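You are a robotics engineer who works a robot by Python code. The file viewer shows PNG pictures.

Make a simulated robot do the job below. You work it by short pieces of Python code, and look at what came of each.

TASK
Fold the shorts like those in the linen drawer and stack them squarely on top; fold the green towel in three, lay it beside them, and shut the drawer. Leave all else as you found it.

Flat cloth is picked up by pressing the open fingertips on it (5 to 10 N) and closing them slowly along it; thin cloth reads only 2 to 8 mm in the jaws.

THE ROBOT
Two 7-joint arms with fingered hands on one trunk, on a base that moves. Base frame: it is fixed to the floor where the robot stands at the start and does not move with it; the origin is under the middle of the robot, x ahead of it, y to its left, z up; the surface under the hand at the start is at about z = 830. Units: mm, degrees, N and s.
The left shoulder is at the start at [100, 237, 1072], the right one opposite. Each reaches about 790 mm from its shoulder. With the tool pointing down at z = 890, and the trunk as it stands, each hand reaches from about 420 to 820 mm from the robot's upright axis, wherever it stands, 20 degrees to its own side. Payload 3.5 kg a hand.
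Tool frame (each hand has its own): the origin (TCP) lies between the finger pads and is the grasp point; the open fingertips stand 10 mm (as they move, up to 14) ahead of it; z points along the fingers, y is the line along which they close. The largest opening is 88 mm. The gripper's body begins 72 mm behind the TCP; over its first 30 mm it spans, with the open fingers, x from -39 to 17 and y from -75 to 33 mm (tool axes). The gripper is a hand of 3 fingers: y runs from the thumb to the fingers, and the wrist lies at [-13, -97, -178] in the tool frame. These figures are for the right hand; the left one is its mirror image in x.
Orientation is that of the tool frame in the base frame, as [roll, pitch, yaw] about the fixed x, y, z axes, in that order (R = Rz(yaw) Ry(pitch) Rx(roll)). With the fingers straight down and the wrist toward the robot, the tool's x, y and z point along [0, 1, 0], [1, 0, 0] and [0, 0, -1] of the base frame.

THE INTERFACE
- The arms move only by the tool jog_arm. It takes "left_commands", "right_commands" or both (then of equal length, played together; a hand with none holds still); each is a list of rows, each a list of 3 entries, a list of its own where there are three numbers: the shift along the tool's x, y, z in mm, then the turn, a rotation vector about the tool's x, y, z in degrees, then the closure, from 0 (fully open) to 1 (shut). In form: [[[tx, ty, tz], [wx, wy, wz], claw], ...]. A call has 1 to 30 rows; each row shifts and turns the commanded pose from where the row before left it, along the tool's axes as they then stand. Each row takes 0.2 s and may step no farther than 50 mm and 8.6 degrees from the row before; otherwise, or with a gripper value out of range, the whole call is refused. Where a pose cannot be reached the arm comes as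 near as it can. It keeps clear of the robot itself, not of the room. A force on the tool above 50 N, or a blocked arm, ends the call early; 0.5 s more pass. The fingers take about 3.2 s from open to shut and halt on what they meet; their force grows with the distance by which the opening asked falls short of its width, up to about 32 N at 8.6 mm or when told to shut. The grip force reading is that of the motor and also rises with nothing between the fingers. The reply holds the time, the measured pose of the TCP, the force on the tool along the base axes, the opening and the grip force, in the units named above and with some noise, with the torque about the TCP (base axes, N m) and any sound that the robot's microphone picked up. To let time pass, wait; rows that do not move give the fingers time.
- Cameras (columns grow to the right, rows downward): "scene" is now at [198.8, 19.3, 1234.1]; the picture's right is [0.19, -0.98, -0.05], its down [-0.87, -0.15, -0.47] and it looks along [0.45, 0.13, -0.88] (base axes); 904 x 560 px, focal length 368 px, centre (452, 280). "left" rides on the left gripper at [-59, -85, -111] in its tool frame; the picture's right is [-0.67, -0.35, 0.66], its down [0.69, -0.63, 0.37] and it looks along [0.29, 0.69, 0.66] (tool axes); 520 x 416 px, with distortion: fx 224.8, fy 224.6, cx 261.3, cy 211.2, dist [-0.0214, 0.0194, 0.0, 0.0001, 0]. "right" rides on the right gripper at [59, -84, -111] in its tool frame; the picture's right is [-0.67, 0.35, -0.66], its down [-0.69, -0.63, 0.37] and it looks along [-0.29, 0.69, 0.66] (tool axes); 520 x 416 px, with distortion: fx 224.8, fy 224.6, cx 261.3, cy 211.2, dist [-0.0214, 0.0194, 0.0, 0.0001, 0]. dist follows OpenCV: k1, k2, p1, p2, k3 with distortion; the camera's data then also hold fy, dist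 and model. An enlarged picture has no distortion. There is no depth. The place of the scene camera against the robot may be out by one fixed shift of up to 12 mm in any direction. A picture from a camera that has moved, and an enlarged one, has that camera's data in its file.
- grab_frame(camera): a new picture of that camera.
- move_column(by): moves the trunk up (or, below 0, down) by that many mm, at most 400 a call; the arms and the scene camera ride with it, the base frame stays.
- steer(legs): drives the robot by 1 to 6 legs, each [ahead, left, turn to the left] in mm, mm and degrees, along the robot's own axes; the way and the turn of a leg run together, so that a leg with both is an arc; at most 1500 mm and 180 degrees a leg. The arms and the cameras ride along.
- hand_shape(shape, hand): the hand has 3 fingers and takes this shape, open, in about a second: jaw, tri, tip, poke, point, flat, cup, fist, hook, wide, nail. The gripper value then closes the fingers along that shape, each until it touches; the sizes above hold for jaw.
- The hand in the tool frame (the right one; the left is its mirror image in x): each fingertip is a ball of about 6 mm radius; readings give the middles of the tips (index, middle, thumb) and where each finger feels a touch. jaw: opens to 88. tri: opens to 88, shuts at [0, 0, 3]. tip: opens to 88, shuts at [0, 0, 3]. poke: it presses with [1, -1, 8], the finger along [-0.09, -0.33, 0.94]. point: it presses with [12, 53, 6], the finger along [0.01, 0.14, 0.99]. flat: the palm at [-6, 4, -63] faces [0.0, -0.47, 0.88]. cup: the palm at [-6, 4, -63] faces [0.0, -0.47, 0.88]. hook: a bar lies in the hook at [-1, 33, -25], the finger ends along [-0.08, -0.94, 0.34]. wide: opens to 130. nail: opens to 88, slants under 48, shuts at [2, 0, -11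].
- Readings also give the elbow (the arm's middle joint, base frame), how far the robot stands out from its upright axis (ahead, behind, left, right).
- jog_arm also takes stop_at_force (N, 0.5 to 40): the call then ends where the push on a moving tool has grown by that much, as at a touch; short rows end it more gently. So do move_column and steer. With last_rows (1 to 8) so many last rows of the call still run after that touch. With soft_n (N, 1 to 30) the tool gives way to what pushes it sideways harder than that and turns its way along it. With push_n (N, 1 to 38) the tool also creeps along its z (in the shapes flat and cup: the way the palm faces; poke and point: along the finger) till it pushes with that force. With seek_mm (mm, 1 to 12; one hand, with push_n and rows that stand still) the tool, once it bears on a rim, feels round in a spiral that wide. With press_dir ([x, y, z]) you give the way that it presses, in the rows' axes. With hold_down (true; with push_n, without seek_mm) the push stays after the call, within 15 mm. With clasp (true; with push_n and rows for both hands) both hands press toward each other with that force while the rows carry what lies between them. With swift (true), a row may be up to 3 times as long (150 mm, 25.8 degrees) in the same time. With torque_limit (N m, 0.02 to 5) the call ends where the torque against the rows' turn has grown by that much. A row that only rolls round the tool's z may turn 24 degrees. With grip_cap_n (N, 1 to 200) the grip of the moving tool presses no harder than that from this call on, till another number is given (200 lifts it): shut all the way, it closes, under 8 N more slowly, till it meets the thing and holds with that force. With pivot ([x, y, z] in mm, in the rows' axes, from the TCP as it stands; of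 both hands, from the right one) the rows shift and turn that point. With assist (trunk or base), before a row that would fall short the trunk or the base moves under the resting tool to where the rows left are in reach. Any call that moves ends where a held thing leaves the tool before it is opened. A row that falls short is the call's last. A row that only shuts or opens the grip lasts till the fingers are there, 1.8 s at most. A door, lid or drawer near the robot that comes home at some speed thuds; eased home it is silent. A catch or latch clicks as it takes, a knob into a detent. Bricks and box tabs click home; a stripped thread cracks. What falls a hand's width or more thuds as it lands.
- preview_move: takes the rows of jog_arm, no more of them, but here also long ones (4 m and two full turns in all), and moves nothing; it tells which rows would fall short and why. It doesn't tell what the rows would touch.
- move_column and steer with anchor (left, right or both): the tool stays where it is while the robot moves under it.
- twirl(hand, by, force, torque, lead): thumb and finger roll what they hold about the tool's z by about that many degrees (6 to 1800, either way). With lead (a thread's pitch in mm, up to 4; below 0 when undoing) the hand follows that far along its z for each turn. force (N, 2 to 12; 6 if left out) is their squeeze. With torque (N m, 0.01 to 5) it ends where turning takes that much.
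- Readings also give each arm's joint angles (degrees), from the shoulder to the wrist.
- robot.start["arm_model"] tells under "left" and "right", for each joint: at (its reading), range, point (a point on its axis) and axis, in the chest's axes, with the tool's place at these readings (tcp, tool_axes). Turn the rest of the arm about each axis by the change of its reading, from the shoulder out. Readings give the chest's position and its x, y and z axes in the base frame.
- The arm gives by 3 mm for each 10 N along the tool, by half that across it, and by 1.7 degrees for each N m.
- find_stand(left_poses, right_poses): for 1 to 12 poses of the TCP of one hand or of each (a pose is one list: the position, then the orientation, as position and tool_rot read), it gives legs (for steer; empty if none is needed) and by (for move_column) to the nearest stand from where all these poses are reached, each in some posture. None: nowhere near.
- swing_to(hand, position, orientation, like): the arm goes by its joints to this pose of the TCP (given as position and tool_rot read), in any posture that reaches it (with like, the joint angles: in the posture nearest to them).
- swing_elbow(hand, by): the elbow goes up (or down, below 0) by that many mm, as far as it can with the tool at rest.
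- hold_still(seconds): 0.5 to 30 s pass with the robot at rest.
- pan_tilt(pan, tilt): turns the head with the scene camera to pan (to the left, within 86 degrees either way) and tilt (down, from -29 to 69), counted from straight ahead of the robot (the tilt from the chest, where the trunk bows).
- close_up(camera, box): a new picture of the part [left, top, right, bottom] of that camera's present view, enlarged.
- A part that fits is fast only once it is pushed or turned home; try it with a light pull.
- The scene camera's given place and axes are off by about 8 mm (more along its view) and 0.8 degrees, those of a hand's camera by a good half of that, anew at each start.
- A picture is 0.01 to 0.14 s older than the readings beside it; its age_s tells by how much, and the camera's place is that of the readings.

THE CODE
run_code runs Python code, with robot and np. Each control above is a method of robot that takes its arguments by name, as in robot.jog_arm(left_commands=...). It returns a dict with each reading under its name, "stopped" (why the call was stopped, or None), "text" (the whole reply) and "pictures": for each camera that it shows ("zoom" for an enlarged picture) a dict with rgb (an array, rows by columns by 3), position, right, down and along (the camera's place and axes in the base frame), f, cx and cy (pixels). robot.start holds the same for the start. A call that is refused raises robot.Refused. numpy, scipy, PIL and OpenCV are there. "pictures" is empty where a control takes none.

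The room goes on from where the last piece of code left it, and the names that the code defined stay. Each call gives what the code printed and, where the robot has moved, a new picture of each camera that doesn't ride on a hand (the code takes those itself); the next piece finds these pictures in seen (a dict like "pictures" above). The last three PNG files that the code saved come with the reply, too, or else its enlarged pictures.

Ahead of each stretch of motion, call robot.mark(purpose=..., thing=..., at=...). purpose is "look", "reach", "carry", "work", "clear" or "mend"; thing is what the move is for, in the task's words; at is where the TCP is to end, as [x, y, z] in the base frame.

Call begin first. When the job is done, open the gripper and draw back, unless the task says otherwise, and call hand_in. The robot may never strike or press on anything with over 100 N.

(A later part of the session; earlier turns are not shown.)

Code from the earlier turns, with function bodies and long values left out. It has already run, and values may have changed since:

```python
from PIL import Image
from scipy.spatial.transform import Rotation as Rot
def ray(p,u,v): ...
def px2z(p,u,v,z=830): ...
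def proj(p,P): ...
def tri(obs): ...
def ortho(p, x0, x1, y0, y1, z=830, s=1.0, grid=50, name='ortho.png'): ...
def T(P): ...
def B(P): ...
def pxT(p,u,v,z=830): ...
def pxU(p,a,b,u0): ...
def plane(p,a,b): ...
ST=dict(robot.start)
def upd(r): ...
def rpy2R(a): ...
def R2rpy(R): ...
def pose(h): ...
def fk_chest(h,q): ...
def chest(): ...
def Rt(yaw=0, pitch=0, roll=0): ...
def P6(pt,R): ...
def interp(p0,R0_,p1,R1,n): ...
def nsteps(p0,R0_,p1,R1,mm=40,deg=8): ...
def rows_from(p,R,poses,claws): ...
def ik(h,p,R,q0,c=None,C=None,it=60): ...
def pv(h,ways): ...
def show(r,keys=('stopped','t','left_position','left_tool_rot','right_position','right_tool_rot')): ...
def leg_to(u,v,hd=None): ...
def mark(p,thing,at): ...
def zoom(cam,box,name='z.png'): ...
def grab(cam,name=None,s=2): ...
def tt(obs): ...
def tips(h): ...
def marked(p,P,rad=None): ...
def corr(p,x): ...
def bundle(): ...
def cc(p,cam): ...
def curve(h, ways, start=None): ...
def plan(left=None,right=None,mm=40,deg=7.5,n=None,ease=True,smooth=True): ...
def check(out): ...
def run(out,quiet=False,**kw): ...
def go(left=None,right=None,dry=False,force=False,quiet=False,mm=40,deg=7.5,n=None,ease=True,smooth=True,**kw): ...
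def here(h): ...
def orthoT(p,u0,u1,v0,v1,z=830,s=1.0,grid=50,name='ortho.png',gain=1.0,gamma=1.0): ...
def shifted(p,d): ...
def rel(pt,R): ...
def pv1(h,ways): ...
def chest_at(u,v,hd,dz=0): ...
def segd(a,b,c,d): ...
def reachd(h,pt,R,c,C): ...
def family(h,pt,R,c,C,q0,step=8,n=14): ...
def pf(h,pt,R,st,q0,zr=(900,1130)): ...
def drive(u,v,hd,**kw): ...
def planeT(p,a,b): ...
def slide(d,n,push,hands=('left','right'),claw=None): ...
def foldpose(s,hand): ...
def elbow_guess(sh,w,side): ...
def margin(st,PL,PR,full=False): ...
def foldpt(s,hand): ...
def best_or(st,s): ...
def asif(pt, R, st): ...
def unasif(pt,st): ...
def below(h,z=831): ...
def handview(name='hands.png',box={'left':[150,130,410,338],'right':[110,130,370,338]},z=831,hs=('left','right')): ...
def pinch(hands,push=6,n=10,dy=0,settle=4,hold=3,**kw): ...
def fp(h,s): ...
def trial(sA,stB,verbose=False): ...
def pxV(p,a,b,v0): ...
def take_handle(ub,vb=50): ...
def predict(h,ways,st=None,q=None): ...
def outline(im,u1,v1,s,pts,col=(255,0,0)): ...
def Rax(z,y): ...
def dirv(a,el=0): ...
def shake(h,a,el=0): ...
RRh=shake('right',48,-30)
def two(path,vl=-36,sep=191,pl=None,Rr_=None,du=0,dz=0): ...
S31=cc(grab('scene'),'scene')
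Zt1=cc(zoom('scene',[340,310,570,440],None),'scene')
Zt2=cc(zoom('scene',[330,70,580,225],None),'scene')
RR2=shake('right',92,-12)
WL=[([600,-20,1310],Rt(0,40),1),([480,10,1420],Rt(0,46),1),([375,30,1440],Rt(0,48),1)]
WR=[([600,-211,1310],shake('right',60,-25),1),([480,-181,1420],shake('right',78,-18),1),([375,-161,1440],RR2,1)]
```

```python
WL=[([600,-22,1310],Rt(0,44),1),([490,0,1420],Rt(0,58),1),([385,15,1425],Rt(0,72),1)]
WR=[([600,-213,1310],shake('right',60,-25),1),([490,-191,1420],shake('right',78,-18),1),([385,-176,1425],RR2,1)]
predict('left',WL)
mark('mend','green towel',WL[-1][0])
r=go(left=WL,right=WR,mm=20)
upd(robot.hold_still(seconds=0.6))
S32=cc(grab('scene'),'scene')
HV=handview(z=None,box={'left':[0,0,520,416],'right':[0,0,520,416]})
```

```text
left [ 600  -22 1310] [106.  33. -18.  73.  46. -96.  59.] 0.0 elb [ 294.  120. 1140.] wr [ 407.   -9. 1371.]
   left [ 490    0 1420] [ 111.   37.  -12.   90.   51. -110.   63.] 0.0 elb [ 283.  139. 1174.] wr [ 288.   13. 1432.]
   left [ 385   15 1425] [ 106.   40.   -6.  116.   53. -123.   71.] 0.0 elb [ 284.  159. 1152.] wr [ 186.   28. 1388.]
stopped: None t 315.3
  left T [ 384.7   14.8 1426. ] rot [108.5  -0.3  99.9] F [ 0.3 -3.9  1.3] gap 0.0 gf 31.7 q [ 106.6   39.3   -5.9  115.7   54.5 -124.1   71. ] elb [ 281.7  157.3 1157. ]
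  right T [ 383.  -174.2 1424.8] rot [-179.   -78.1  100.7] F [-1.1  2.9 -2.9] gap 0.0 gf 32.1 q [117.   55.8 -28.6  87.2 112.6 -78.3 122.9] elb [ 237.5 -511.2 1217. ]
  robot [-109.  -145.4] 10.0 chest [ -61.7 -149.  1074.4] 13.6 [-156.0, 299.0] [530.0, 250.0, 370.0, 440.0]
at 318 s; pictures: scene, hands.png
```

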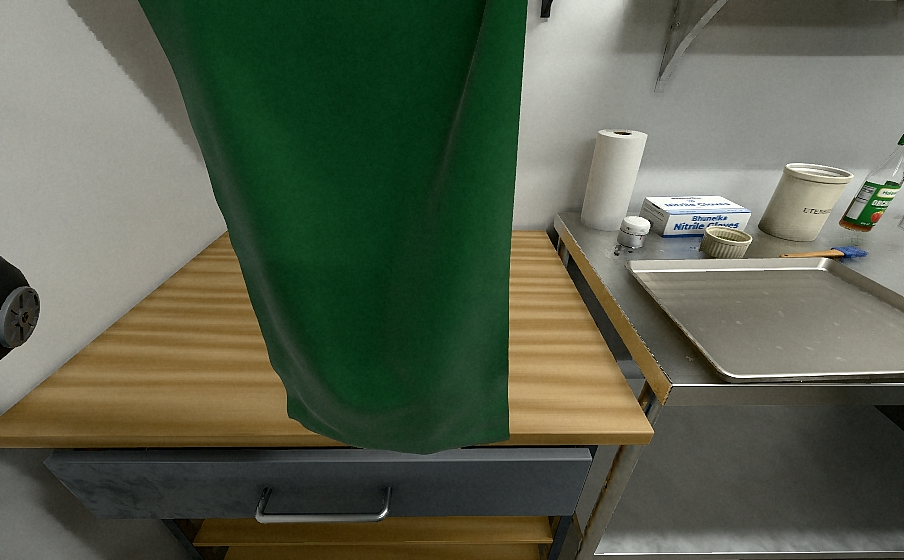

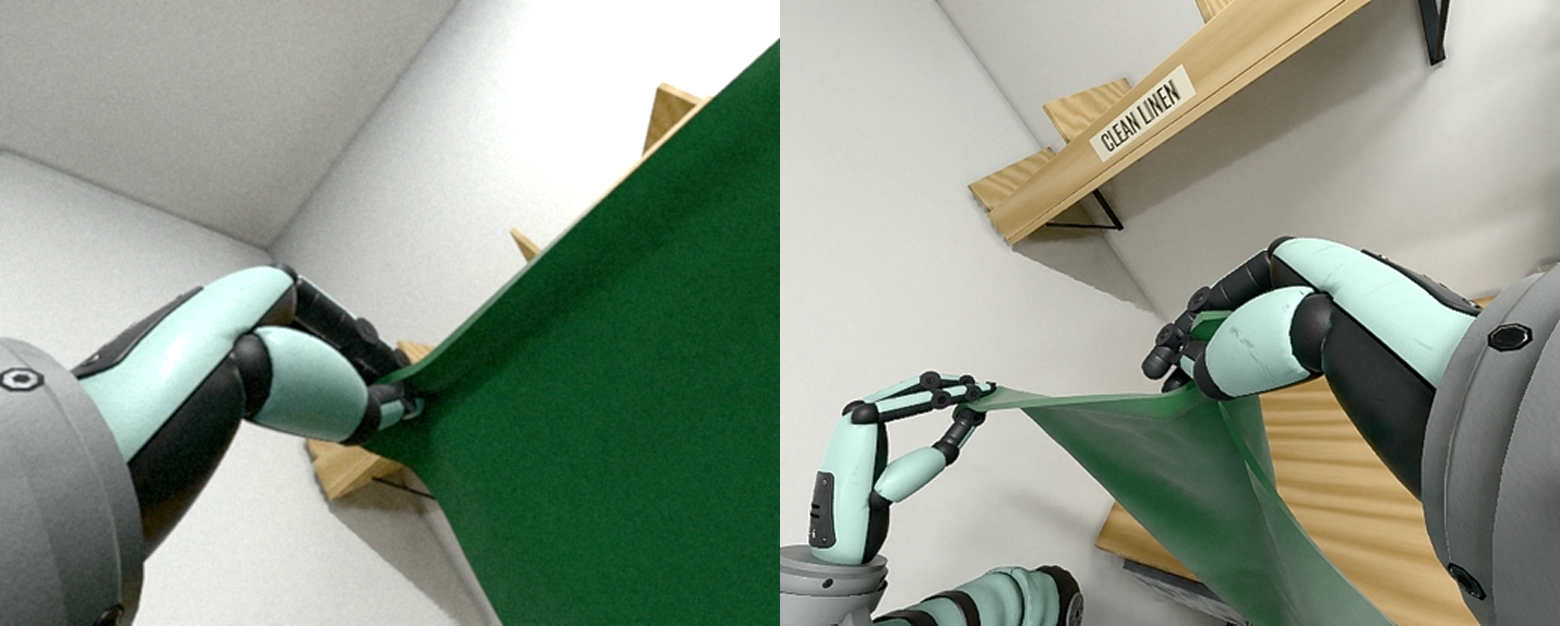

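```python
mark('look','green towel',here('right'))
upd(robot.pan_tilt(pan=0,tilt=-8))
S33=cc(grab('scene'),'scene')
uv,_=proj(S33,ST['right_position']);a,b=uv[0];print(a,b)
Zt2=cc(zoom('scene',[a-150,max(0,b-70),a+150,b+200],None),'scene');Image.fromarray(np.clip(255*(Zt2['rgb']/255*1.5)**0.7,0,255).astype(np.uint8)).save('z2.png')
```

```text
482.2935610018438 106.39711489327428
at 320 s; pictures: scene, z2.png
```

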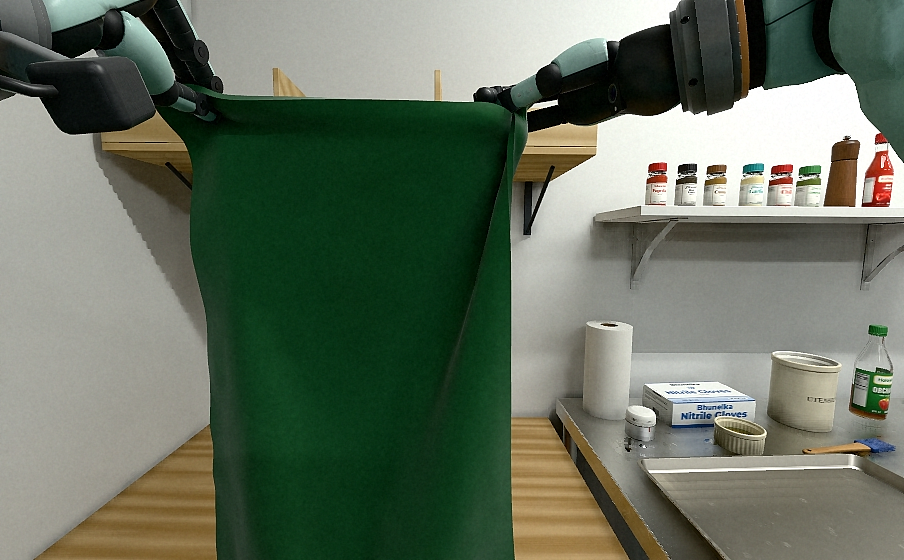

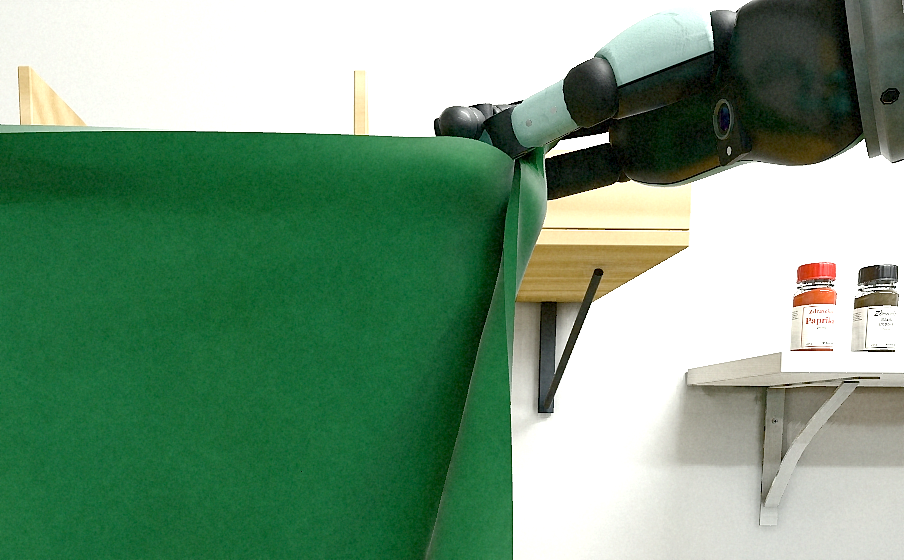

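```python
s=grab('scene','s0.png'); l=grab('left','l0.png'); r_=grab('right','r0.png')
```

```text
at 320 s; pictures: s0.png, l0.png, r0.png
```

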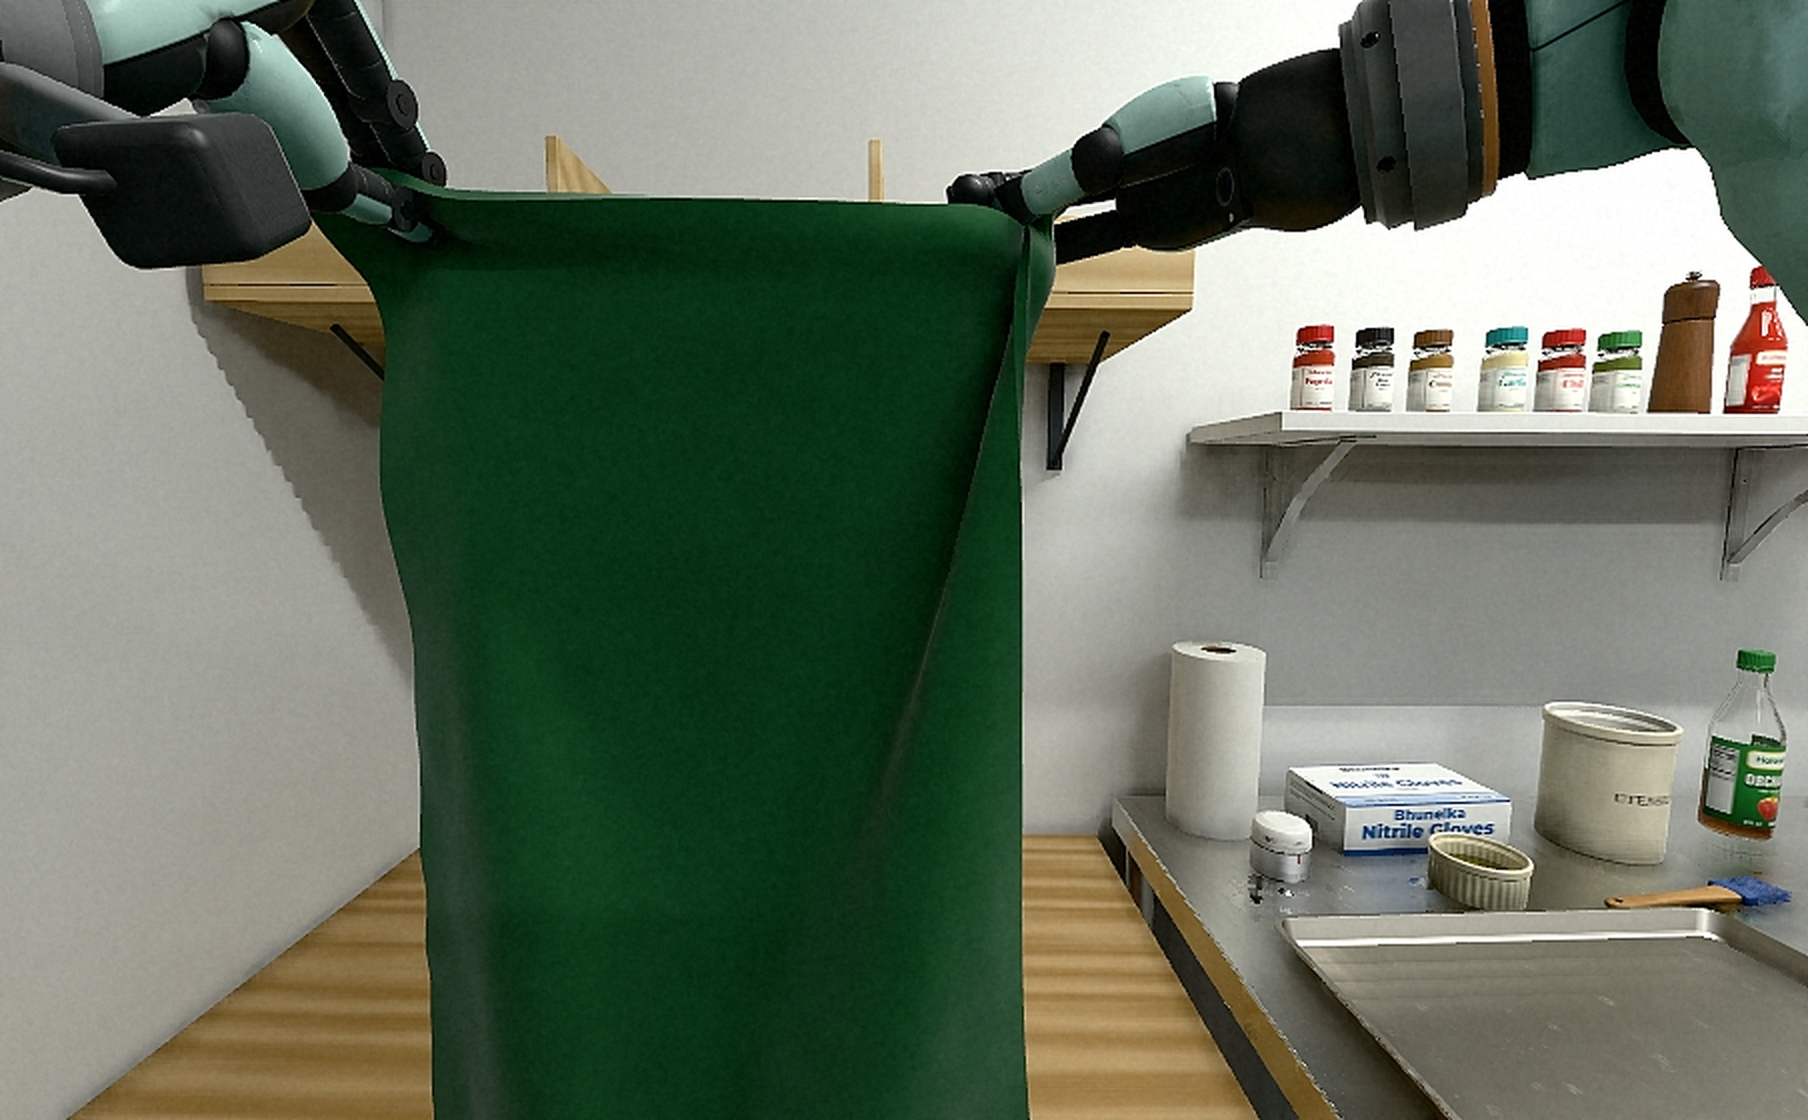

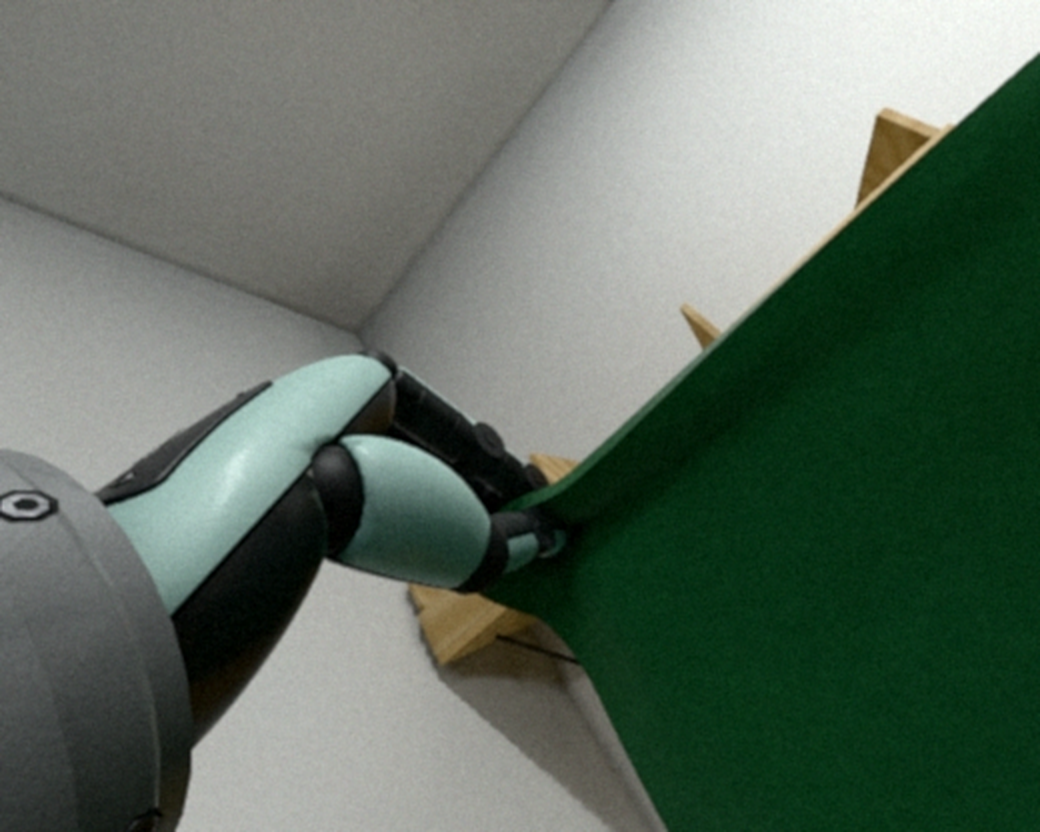

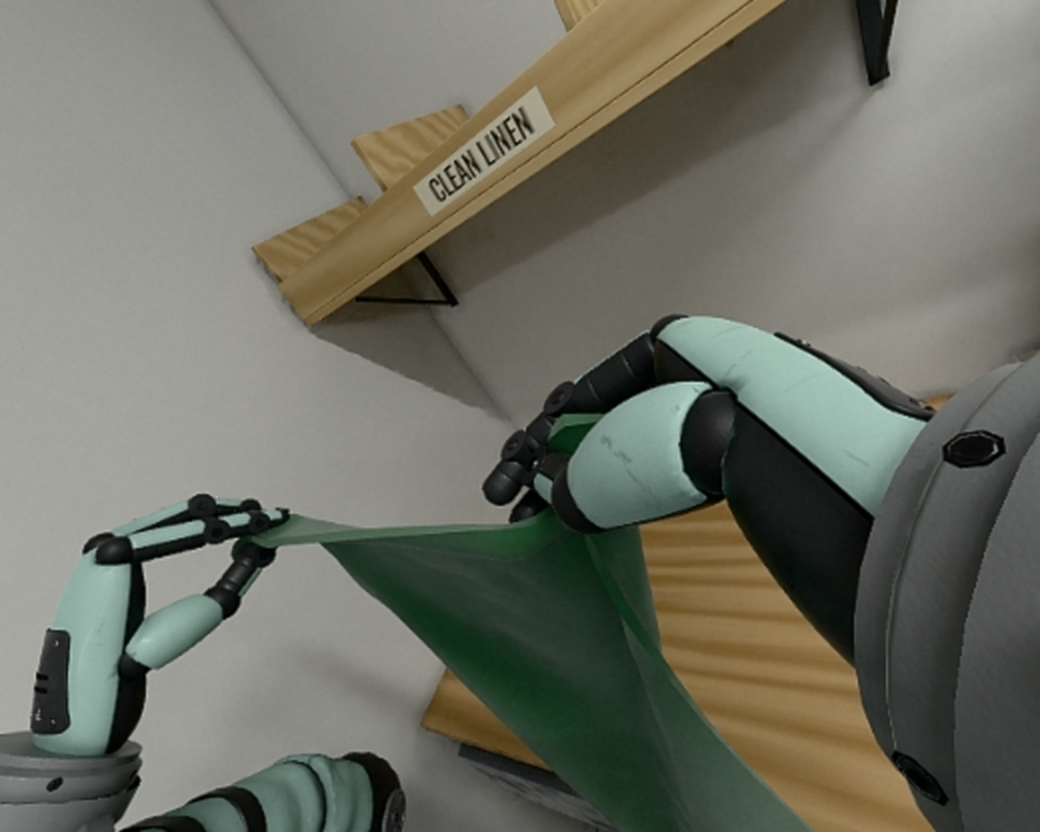

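```python
print({k:ST[k] for k in ST if k not in('text','pictures')})
print('--- right pre-grasp options')
for a,el,pt in [(30,0,[270,-120,1200]),(45,0,[280,-140,1200]),(60,0,[300,-170,1200]),(20,10,[270,-90,1190])]:
    predict('right',[([383,-230,1400],shake('right',85,-8)),(pt,shake('right',a,el))])
```

```text
{'stopped': None, 't': 319.7, 'left_position': [376.0, 81.0, 1426.3], 'left_tool_rot': [108.6, -0.3, 99.9], 'left_wrist_force': [0.8, -3.6, 1.3], 'left_ft_torque': [-0.17, 0.13, -0.08], 'left_finger_gap': 0.0, 'left_gripper_force': 32.2, 'left_shape': 'jaw', 'left_fingertips': [[-4.0, 0.3, 2.8], [8.8, -1.4, 1.8], [-0.5, -5.6, 2.0]], 'left_joint angles': [106.8, 39.2, -5.9, 115.7, 54.7, -124.4, 71.1], 'left_elbow': [251.0, 203.0, 1158.1], 'right_position': [407.8, -104.8, 1424.7], 'right_tool_rot': [-179.0, -78.1, 100.8], 'right_wrist_force': [-1.7, 2.4, -3.0], 'right_ft_torque': [0.28, -0.38, -0.33], 'right_finger_gap': 0.0, 'right_gripper_force': 32.4, 'right_shape': 'jaw', 'right_fingertips': [[6.1, -3.8, -2.0], [-8.9, -5.2, -3.0], [-1.1, 12.3, -6.1]], 'right_joint angles': [117.0, 55.8, -28.5, 87.2, 112.8, -78.3, 122.8], 'right_elbow': [323.0, -462.0, 1217.0], 'trunk travel left (down, up)': [-156.0, 299.0], 'robot x, y, heading': [-82.0, -162.2, 10.0], 'stands out': [530.0, 250.0, 370.0, 440.0], 'chest position': [-34.6, -157.4, 1074.4], 'chest axes': [[0.9572, 0.1677, -0.2358], [-0.1725, 0.985, 0.0001], [0.2323, 0.0405, 0.9718]], 'head pan, tilt': [0.1, -7.9], 'arm_model': {'left': {'at': [65.97, 58.01, -35.5, 99.24, 80.11, -97.59, 74.94], 'range': [[-66.0, 170.0], [-23.0, 147.0], [-147.0, 147.0], [2.0, 144.0], [-164.0, 164.0], [-164.0, 164.0], [-172.0, 172.0]], 'point': [[35.1, 172.4, 0.5], [53.2, 236.2, 11.9], [115.7, 300.9, 3.1], [281.0, 434.6, -5.0],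 [354.8, 388.1, 35.0], [463.0, 251.8, 121.6], [505.7, 251.8, 86.9]], 'axis': [[0.0014, -0.9552, -0.2961], [0.4035, -0.2704, 0.8741], [-0.6914, -0.7158, 0.0978], [0.2536, -0.3672, -0.8949], [-0.5567, 0.7012, -0.4454], [-0.9156, -0.2252, -0.3331], [-0.7759, 0.0002, 0.6309]], 'slides': [False, False, False, False, False, False, False], 'tcp': [599.7, 239.1, -27.8], 'tool_axes': [[-0.0001, 1.0, -0.0005], [0.9708, 0.0002, 0.24], [0.24, -0.0004, -0.9708]]}, 'right': {'at': [121.99, 52.85, -103.83, 119.86, -139.33, 78.2, -99.36], 'range': [[-66.0, 170.0], [-23.0, 147.0], [-147.0, 147.0], [2.0, 144.0], [-164.0, 164.0], [-164.0, 164.0], [-172.0, 172.0]], 'point': [[35.2, -173.7, 0.3], [51.9, -232.1, 29.4], [114.0, -270.9, 82.4], [276.2, -338.9, 202.0], [319.1, -256.8, 177.1], [355.0, -83.3, 97.2], [397.7, -83.2, 62.5]], 'axis': [[-0.0011, -0.9555, 0.2949], [0.5333, -0.2501, -0.8081], [0.6866, -0.43, 0.5862], [-0.3997, 0.4503, 0.7984], [0.1848, 0.8928, -0.4109], [-0.1518, 0.1414, -0.9783], [0.7754, 0.0008, -0.6315]], 'slides': [False, False, False, False, False, False, False], 'tcp': [491.6, -70.4, -52.2], 'tool_axes': [[-0.0004, 1.0, 0.0007], [0.971, 0.0003, 0.2392], [0.2392, 0.0008, -0.971]]}}, "left joints allow a turn about the tool's z of": [180.0, -80.0], "right joints allow a turn about the tool's z of": [60.0, -150.0], 'left_touch': [None, [10.0, 38.1, -2.4], None], 'left_mean force': [0.74, -3.55, 1.34], 'right_mean force': [-1.71, 2.38, -2.99], 'stopped in row 16 (left hand)': 'the held thing left the tool; the commanded pose is now the measured one', 'cut short': 'leg 1', 'stopped in row 12 (left hand)': "the force on the tool changed by as much as was asked; the commanded pose now lies on the row's line, as far along as the tool got"}
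--- right pre-grasp options
   right [ 383 -230 1400] [107.  66. -25.  99. 108. -73. 129.] 0.0 elb [ 216. -565. 1185.] wr [ 271. -399. 1412.]
   right [ 270 -120 1200] [ 169.   43. -109.  143.   98. -103.  171.] 334.2 elb [ 114. -402. 1374.] wr [ 112. -189. 1181.]
   right [ 383 -230 1400] [107.  66. -25.  99. 108. -73. 129.] 0.0 elb [ 216. -565. 1185.] wr [ 271. -399. 1412.]
   right [ 280 -140 1200] [ 164.   56.  -97.  143.   92. -112.  171.] 270.2 elb [ 122. -468. 1356.] wr [ 104. -211. 1229.]
   right [ 383 -230 1400] [107.  66. -25.  99. 108. -73. 129.] 0.0 elb [ 216. -565. 1185.] wr [ 271. -399. 1412.]
   right [ 300 -170 1200] [  72.   -3.  -13.  143.   59. -154.  169.] 50.4 elb [ 240. -299.  922.] wr [ 158. -256. 1194.]
   right [ 383 -230 1400] [107.  66. -25.  99. 108. -73. 129.] 0.0 elb [ 216. -565. 1185.] wr [ 271. -399. 1412.]
   right [ 270  -90 1190] [  71.  -22.  -49.  120.  -22. -146.  171.] 8.6 elb [ 175. -205.  915.] wr [  80.  -59. 1143.]
at 320 s; pictures: none, as the robot has not moved
```

```python
print('left')
for yaw,p_ in [(0,72),(20,72),(35,60),(45,45)]:
    predict('left',[([530,-40,1480],Rt(yaw,p_))])
print('right')
for a,el,pt in [(20,0,[470,-60,1250]),(35,0,[470,-70,1250]),(50,0,[480,-80,1250]),(65,0,[490,-90,1250]),(50,0,[410,-170,1250]),(35,0,[390,-130,1250])]:
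    predict('right',[([383,-240,1400],shake('right',85,-8)),([400,-230,1280],shake('right',65,0)),(pt,shake('right',a,el))])
```

```text
left
   left [ 530  -40 1480] [117.  36. -23.  76.  31. -81.  59.] 0.0 elb [ 275.  119. 1202.] wr [ 331.  -27. 1443.]
   left [ 530  -40 1480] [124.  31. -33.  67.  21. -96.  72.] 0.0 elb [ 266.   80. 1228.] wr [ 339.  -96. 1443.]
   left [ 530  -40 1480] [ 140.   20.  -39.   34.   23. -103.   77.] 0.1 elb [ 221.    4. 1281.] wr [ 357. -146. 1485.]
   left [ 530  -40 1480] [ 150.   19.  -63.   20.   51. -111.   85.] 45.0 elb [ 184.  -15. 1312.] wr [ 344. -144. 1512.]
right
   right [ 383 -240 1400] [106.  67. -24.  98. 110. -74. 127.] 0.0 elb [ 213. -571. 1182.] wr [ 271. -409. 1412.]
   right [ 400 -230 1280] [ 90.  70. -29. 129.  67. -75. 171.] 0.2 elb [ 205. -598. 1126.] wr [ 237. -350. 1267.]
   right [ 470  -60 1250] [  95.  -12.  -22.   84.   -3. -125.  171.] 0.2 elb [ 244. -220. 1024.] wr [ 270.  -30. 1237.]
   right [ 383 -240 1400] [106.  67. -24.  98. 110. -74. 127.] 0.0 elb [ 213. -571. 1182.] wr [ 271. -409. 1412.]
   right [ 400 -230 1280] [ 90.  70. -29. 129.  67. -75. 171.] 0.2 elb [ 205. -598. 1126.] wr [ 237. -350. 1267.]
   right [ 470  -70 1250] [  92.    2.  -27.   98.   18. -121.  171.] 0.2 elb [ 276. -284. 1023.] wr [ 269.  -93. 1237.]
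   right [ 383 -240 1400] [106.  67. -24.  98. 110. -74. 127.] 0.0 elb [ 213. -571. 1182.] wr [ 271. -409. 1412.]
   right [ 400 -230 1280] [ 90.  70. -29. 129.  67. -75. 171.] 0.2 elb [ 205. -598. 1126.] wr [ 237. -350. 1267.]
   right [ 480  -80 1250] [  93.   19.  -32.  104.   35. -105.  171.] 0.2 elb [ 296. -368. 1046.] wr [ 291. -154. 1237.]
   right [ 383 -240 1400] [106.  67. -24.  98. 110. -74. 127.] 0.0 elb [ 213. -571. 1182.] wr [ 271. -409. 1412.]
   right [ 400 -230 1280] [ 90.  70. -29. 129.  67. -75. 171.] 0.2 elb [ 205. -598. 1126.] wr [ 237. -350. 1267.]
   right [ 490  -90 1250] [ 97.  39. -43. 105.  45. -75. 169.] 0.0 elb [ 289. -458. 1098.] wr [ 327. -210. 1237.]
   right [ 383 -240 1400] [106.  67. -24.  98. 110. -74. 127.] 0.0 elb [ 213. -571. 1182.] wr [ 271. -409. 1412.]
   right [ 400 -230 1280] [ 90.  70. -29. 129.  67. -75. 171.] 0.2 elb [ 205. -598. 1126.] wr [ 237. -350. 1267.]
   right [ 410 -170 1250] [  83.   21.  -18.  128.   50. -127.  171.] 0.2 elb [ 288. -397. 1004.] wr [ 222. -244. 1237.]
   right [ 383 -240 1400] [106.  67. -24.  98. 110. -74. 127.] 0.0 elb [ 213. -571. 1182.] wr [ 271. -409. 1412.]
   right [ 400 -230 1280] [ 90.  70. -29. 129.  67. -75. 171.] 0.2 elb [ 205. -598. 1126.] wr [ 237. -350. 1267.]
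   right [ 390 -130 1250] [  86.   -2.  -23.  121.   27. -145.  171.] 0.1 elb [ 265. -279.  991.] wr [ 189. -153. 1237.]
at 320 s; pictures: none, as the robot has not moved
```

```python
mark('mend','green towel',[420,-230,1290])
go(left=[([420,2,1440],Rt(4,72),1),([480,-20,1465],Rt(10,72),1),([520,-35,1480],Rt(15,72),1)],
   right=[([415,-170,1400],shake('right',88,-12),0.3),([450,-195,1350],shake('right',75,-12),0.3),([410,-215,1290],shake('right',58,-10),0.3)],mm=14,deg=4)
robot.hold_still(seconds=1.0)
s=grab('scene','s0.png'); l=grab('left','l0.png'); r_=grab('right','r0.png')
```

```text
stopped: None t 324.9
  left T [ 519.8  -35.1 1480.8] rot [107.9   0.2 114.8] F [ 1.2  1.4 -1.4] gap 0.0 gf 31.8 q [122.3  33.8 -29.6  73.8  25.2 -95.9  69. ] elb [ 269.3   98.6 1221. ]
  right T [ 412.1 -216.8 1289.6] rot [180.  -79.8  68.3] F [-1.5 -1.  -1.6] gap 62.6 gf 0.1 q [106.1  67.4 -38.5 122.7  80.1 -91.1 172.9] elb [ 216.  -569.5 1176. ]
  robot [-109.  -145.4] 10.0 chest [ -60.9 -149.4 1073.2] 13.7 [-156.0, 299.0] [640.0, 250.0, 320.0, 490.0]
at 330 s; pictures: scene, s0.png, l0.png, r0.png
```

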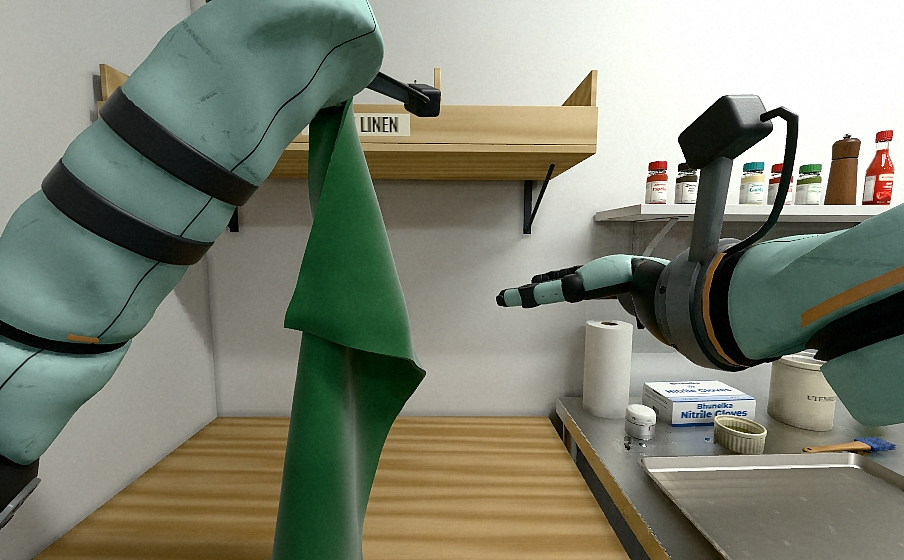

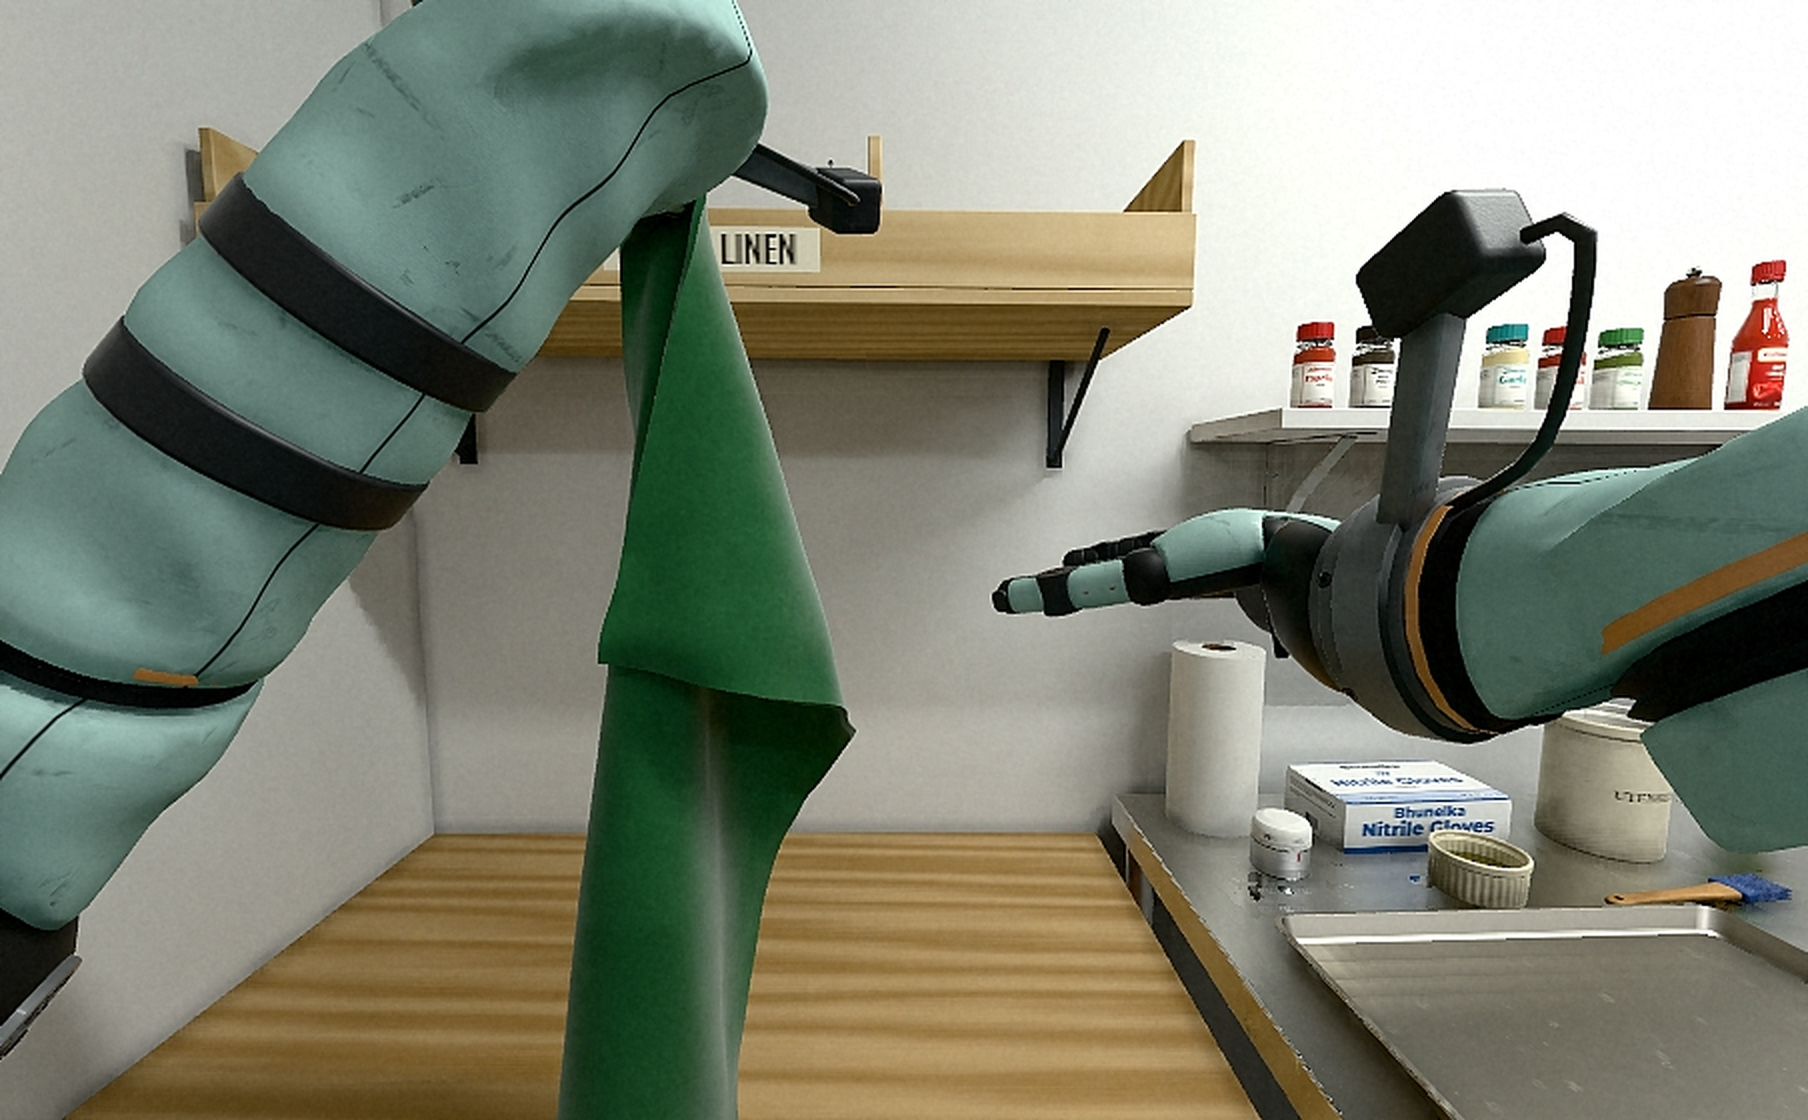

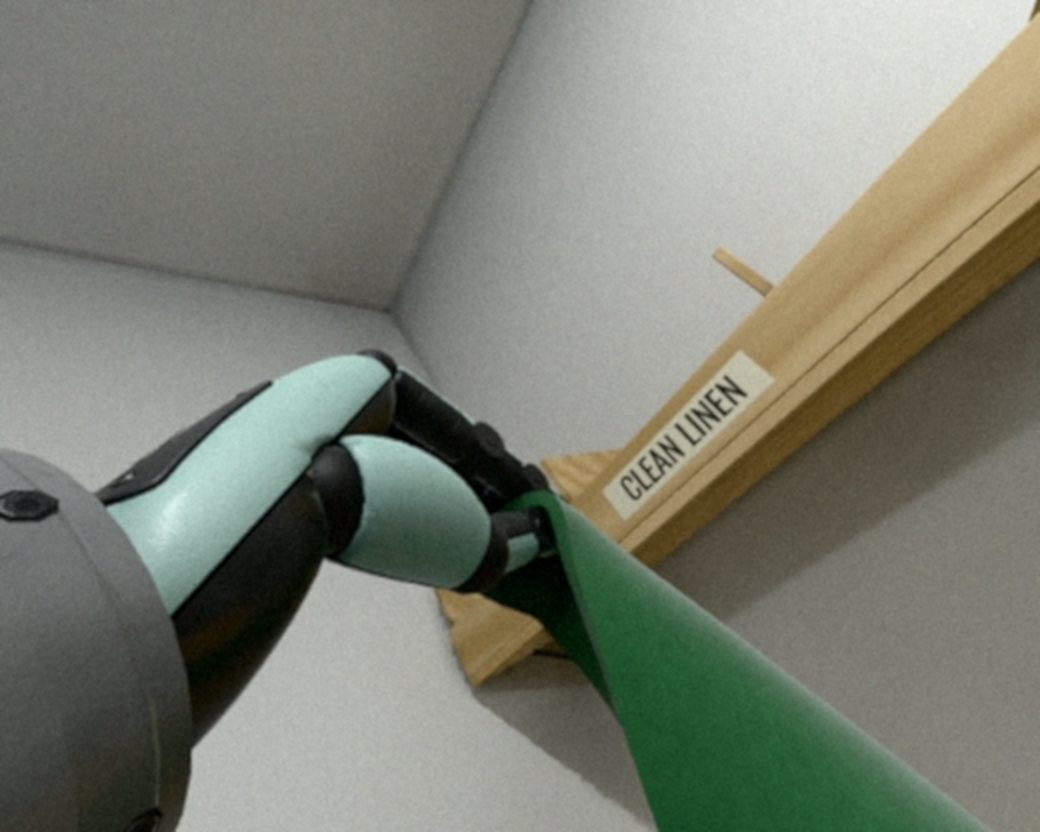

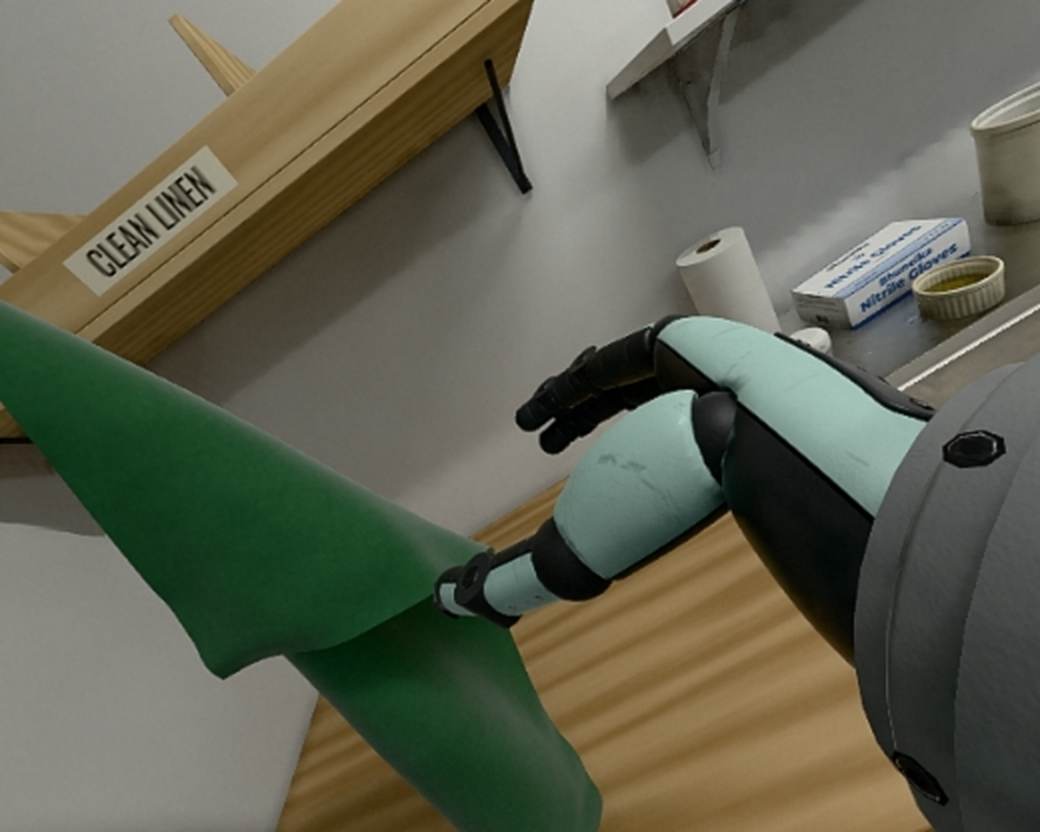

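```python
S=cc(s,'scene');Rr=cc(r_,'right');Ll=cc(l,'left')
c=tt([(S,300,331),(Rr,111,339)])
def epi(pa,xy,pb,poly):
    # point on polyline in pb that best matches the ray from pa
    best=None
    poly=np.array(poly,float)
    for i in range(len(poly)-1):
        for t in np.linspace(0,1,60):
            q=poly[i]*(1-t)+poly[i+1]*t
            X,e=tri([(pa,*xy),(pb,*q)])
            if best is None or np.abs(e).sum()<best[0]: best=(np.abs(e).sum(),T(X),q)
    return best
longS=np.array([(600,662),(640,668),(680,680),(720,690),(780,699),(845,706)])/2
BS=np.array([(600,662),(600,630),(614,595),(624,520),(636,450),(660,350),(690,230)])/2
for xy in [(255,662),(290,653),(330,648),(380,624),(430,598)]:
    print('long',xy,epi(Rr,np.array(xy)/2,S,longS))
for xy in [(203,660),(172,607),(130,565),(60,480),(5,410)]:
    print('B',xy,epi(Rr,np.array(xy)/2,S,BS))
zs=zoom('scene',[240,260,440,400],'z1.png');zr=zoom('right',[40,250,240,410],'z2.png')
```

```text
[ 467.5  -11.4 1251. ] [3.7 3.7]
long (255, 662) (np.float64(0.07159912854459341), array([ 483.6,  -12.3, 1242.4]), array([306.4, 332. ]))
long (290, 653) (np.float64(0.0723373286183854), array([ 478.3,  -38.2, 1238.4]), array([331.2, 337.4]))
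long (330, 648) (np.float64(0.06517669646225317), array([ 468.7,  -67.6, 1234. ]), array([359. , 344.7]))
long (380, 624) (np.float64(0.08226938726163527), array([ 471.3,  -97.6, 1228.6]), array([391.1, 349.6]))
long (430, 598) (np.float64(0.5279695096906554), array([ 475. , -127.6, 1223.9]), array([422.5, 353. ]))
B (203, 660) (np.float64(0.025692501404593365), array([ 464.6,  -18. , 1271.8]), array([303.6, 306.1]))
B (172, 607) (np.float64(0.25922941040700404), array([ 476.4,  -21. , 1301.7]), array([310.3, 272.7]))
B (130, 565) (np.float64(0.04934256283149169), array([ 478.5,  -25.8, 1331.3]), array([315.2, 241.6]))
B (60, 480) (np.float64(0.01686720735398484), array([ 485.7,  -35.6, 1380. ]), array([326.3, 190.3]))
B (5, 410) (np.float64(0.4323805199826918), array([ 491.9,  -43. , 1414.5]), array([335.1, 154.7]))
at 334 s; pictures: z1.png, z2.png
```

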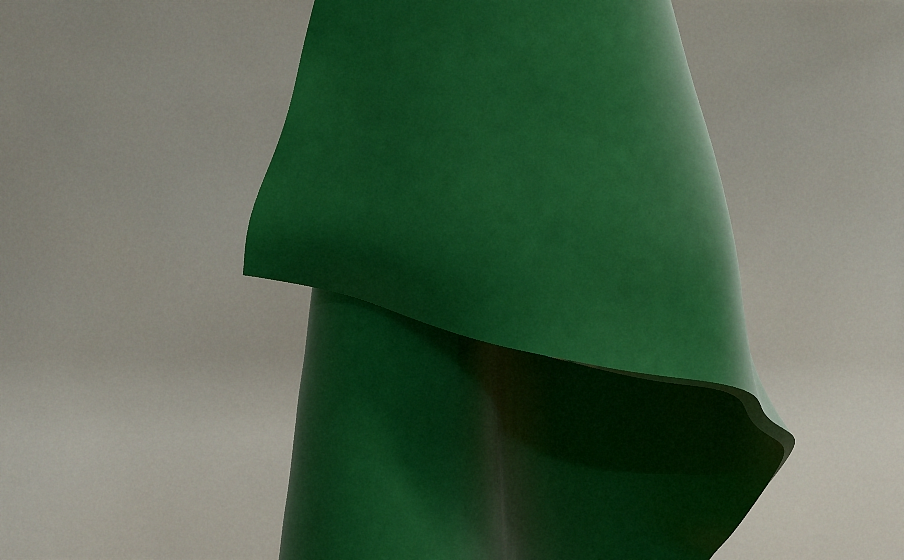

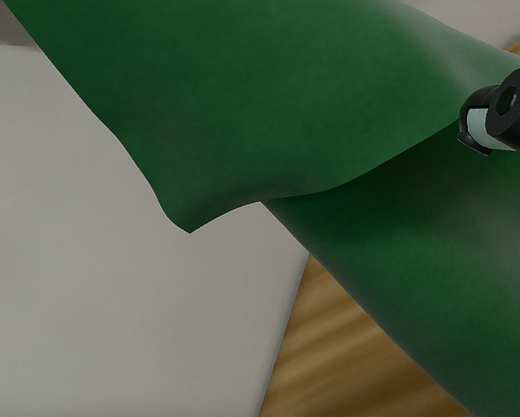

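```python
def Rz_(R,ang): return R@Rot.from_euler('z',ang,degrees=True).as_matrix()
def pr(h,ways,st=None,q=None):
    q=np.array(ST[h+'_joint angles']) if q is None else q
    c,C=chest() if st is None else chest_at(*st)
    x,R,_,_=fk_chest(h,q);p0=C@x+c;R0_=C@R;em=0
    for w in ways:
        n=nsteps(p0,R0_,B(w[0]),w[1],30,8)
        for pp,RR in interp(p0,R0_,B(w[0]),w[1],n):
            q,e,pts=ik(h,pp,RR,q,c,C);em=max(em,e)
        p0,R0_=B(w[0]),w[1]
    return q,em,pts
print('y axis for +roll',T(Rz_(Rt(0,80),45)[:,1]))
for pt in ([480,-60,1480],[480,-140,1480]):
  for yaw in (30,50,65):
    for ro in (0,45,80):
        q,e,pts=pr('left',[(pt,Rz_(Rt(yaw,85),ro))])
        print(pt,yaw,ro,q.round(),round(e,1),T(pts[3]).round())
for pt in ([440,-50,1265],[440,-130,1265]):
  for a in (15,0,-15,-30):
    for el in (0,-25):
        q,e,pts=pr('right',[(pt,shake('right',a,el))])
        print(pt,a,el,q.round(),round(e,1),T(pts[3]).round())
```

```text
y axis for +roll [ 0.1 -0.7  0.7]
[480, -60, 1480] 30 0 [ 122.   29.  -39.   77.    9. -106.   77.] 0.0 [ 274.   72. 1211.]
[480, -60, 1480] 30 45 [126.  41. -41.  83.  39. -94.  31.] 0.0 [ 255.  126. 1242.]
[480, -60, 1480] 30 80 [133.  42. -41.  72.  66. -96.  -7.] 0.0 [ 234.  120. 1275.]
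[480, -60, 1480] 50 0 [ 128.   21.  -45.   57.    1. -115.   81.] 0.0 [ 259.   18. 1228.]
[480, -60, 1480] 50 45 [ 131.   31.  -46.   69.   31. -109.   36.] 0.0 [ 251.   66. 1254.]
[480, -60, 1480] 50 80 [ 138.   30.  -44.   59.   54. -111.    3.] 0.0 [ 229.   56. 1284.]
[480, -60, 1480] 65 0 [ 137.   10.  -50.   28.   -4. -115.   86.] 0.1 [ 225.  -44. 1245.]
[480, -60, 1480] 65 45 [ 136.   22.  -50.   52.   24. -114.   38.] 0.0 [ 238.   16. 1262.]
[480, -60, 1480] 65 80 [ 144.   20.  -48.   39.   44. -113.    5.] 0.0 [ 208.   -2. 1293.]
[480, -140, 1480] 30 0 [ 129.   17.  -43.   61.    5. -106.   82.] 0.0 [ 255.    1. 1228.]
[480, -140, 1480] 30 45 [132.  29. -45.  71.  35. -94.  34.] 0.0 [ 249.   57. 1256.]
[480, -140, 1480] 30 80 [139.  30. -44.  61.  60. -94.  -4.] 0.0 [ 226.   52. 1287.]
[480, -140, 1480] 50 0 [ 142.    3.  -49.   22.   -1. -105.   88.] 0.2 [ 198.  -83. 1249.]
[480, -140, 1480] 50 45 [ 139.   17.  -50.   51.   27. -104.   38.] 0.0 [ 226.  -11. 1267.]
[480, -140, 1480] 50 80 [ 146.   16.  -47.   37.   48. -101.    1.] 0.1 [ 194.  -25. 1296.]
[480, -140, 1480] 65 0 [ 148.   -5.  -92.    3.   34. -105.   90.] 36.5 [ 171. -121. 1236.]
[480, -140, 1480] 65 45 [151.  -1. -63.   7.  25. -91.  37.] 4.4 [ 159. -107. 1268.]
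[480, -140, 1480] 65 80 [156.   2. -66.   5.  52. -92.  -1.] 20.7 [ 142.  -99. 1291.]
[440, -50, 1265] 15 0 [  99.  -19.  -18.   81.  -11. -129.  171.] 0.2 [ 222. -187. 1034.]
[440, -50, 1265] 15 -25 [ 114.  -22.    0.   67.   10. -151.  171.] 13.2 [ 207. -165. 1099.]
[440, -50, 1265] 0 0 [ 106.  -22.   -5.   63.  -32. -130.  171.] 69.0 [ 214. -173. 1063.]
[440, -50, 1265] 0 -25 [ 126.  -22.   23.   49.  -20. -145.  171.] 88.4 [ 195. -160. 1147.]
[440, -50, 1265] -15 0 [ 120.  -22.   26.   46.  -57. -133.  171.] 164.7 [ 207. -168. 1123.]
[440, -50, 1265] -15 -25 [ 151.  -22.   99.   12.  -80. -142.  171.] 118.2 [ 150. -155. 1222.]
[440, -50, 1265] -30 0 [ 143.  -22.   86.   14.  -86. -148.  171.] 181.6 [ 173. -161. 1199.]
[440, -50, 1265] -30 -25 [ 152.  -19.  109.   15.  -90. -149.  171.] 147.9 [ 155. -165. 1232.]
[440, -130, 1265] 15 0 [  93.   -7.  -21.   99.    4. -140.  171.] 0.5 [ 258. -246. 1016.]
[440, -130, 1265] 15 -25 [ 105.  -16.   -3.   87.   20. -163.  169.] 25.3 [ 235. -197. 1067.]
[440, -130, 1265] 0 0 [  96.  -16.  -16.   85.  -17. -138.  171.] 1.2 [ 233. -204. 1023.]
[440, -130, 1265] 0 -25 [ 110.  -22.    5.   72.   -2. -159.  171.] 24.2 [ 213. -171. 1084.]
[440, -130, 1265] -15 0 [ 102.  -22.   -2.   68.  -42. -135.  171.] 39.6 [ 217. -179. 1047.]
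[440, -130, 1265] -15 -25 [ 121.  -22.   28.   56.  -33. -150.  171.] 77.7 [ 205. -167. 1130.]
[440, -130, 1265] -30 0 [ 116.  -22.   30.   50.  -67. -137.  171.] 128.7 [ 215. -174. 1106.]
[440, -130, 1265] -30 -25 [ 150.  -22.  105.   26.  -89. -147.  171.] 111.6 [ 157. -156. 1215.]
at 334 s; pictures: none, as the robot has not moved
```

```python
mark('reach','green towel corner',[365,-185,1275])
go(left=[([505,-75,1480],Rz_(Rt(48,85),55),1)],right=[([365,-185,1275],shake('right',38,-5),0.3)],mm=14,deg=5)
robot.hold_still(seconds=1.0)
s=grab('scene','s0.png'); l=grab('left','l0.png'); r_=grab('right','r0.png')
```

```text
stopped: None t 338.1
  left T [ 505.7  -74.1 1479.8] rot [ 98.5 -54.6 141. ] F [1.  0.  0.9] gap 0.0 gf 32.0 q [ 134.1   29.   -46.9   61.6   34.7 -100.9   24.2] elb [ 243.2   54.4 1265. ]
  right T [ 365.5 -184.2 1275.1] rot [176.5 -85.1  51.7] F [-1.  -0.3 -2.2] gap 62.6 gf 0.1 q [  91.3   -7.7   -6.6  128.8   44.6 -165.9  166.8] elb [ 259.6 -249.1 1012. ]
  robot [-109.  -145.4] 10.0 chest [ -61.1 -148.5 1073.4] 13.7 [-156.0, 299.0] [620.0, 250.0, 290.0, 320.0]
at 340 s; pictures: scene, s0.png, l0.png, r0.png
```

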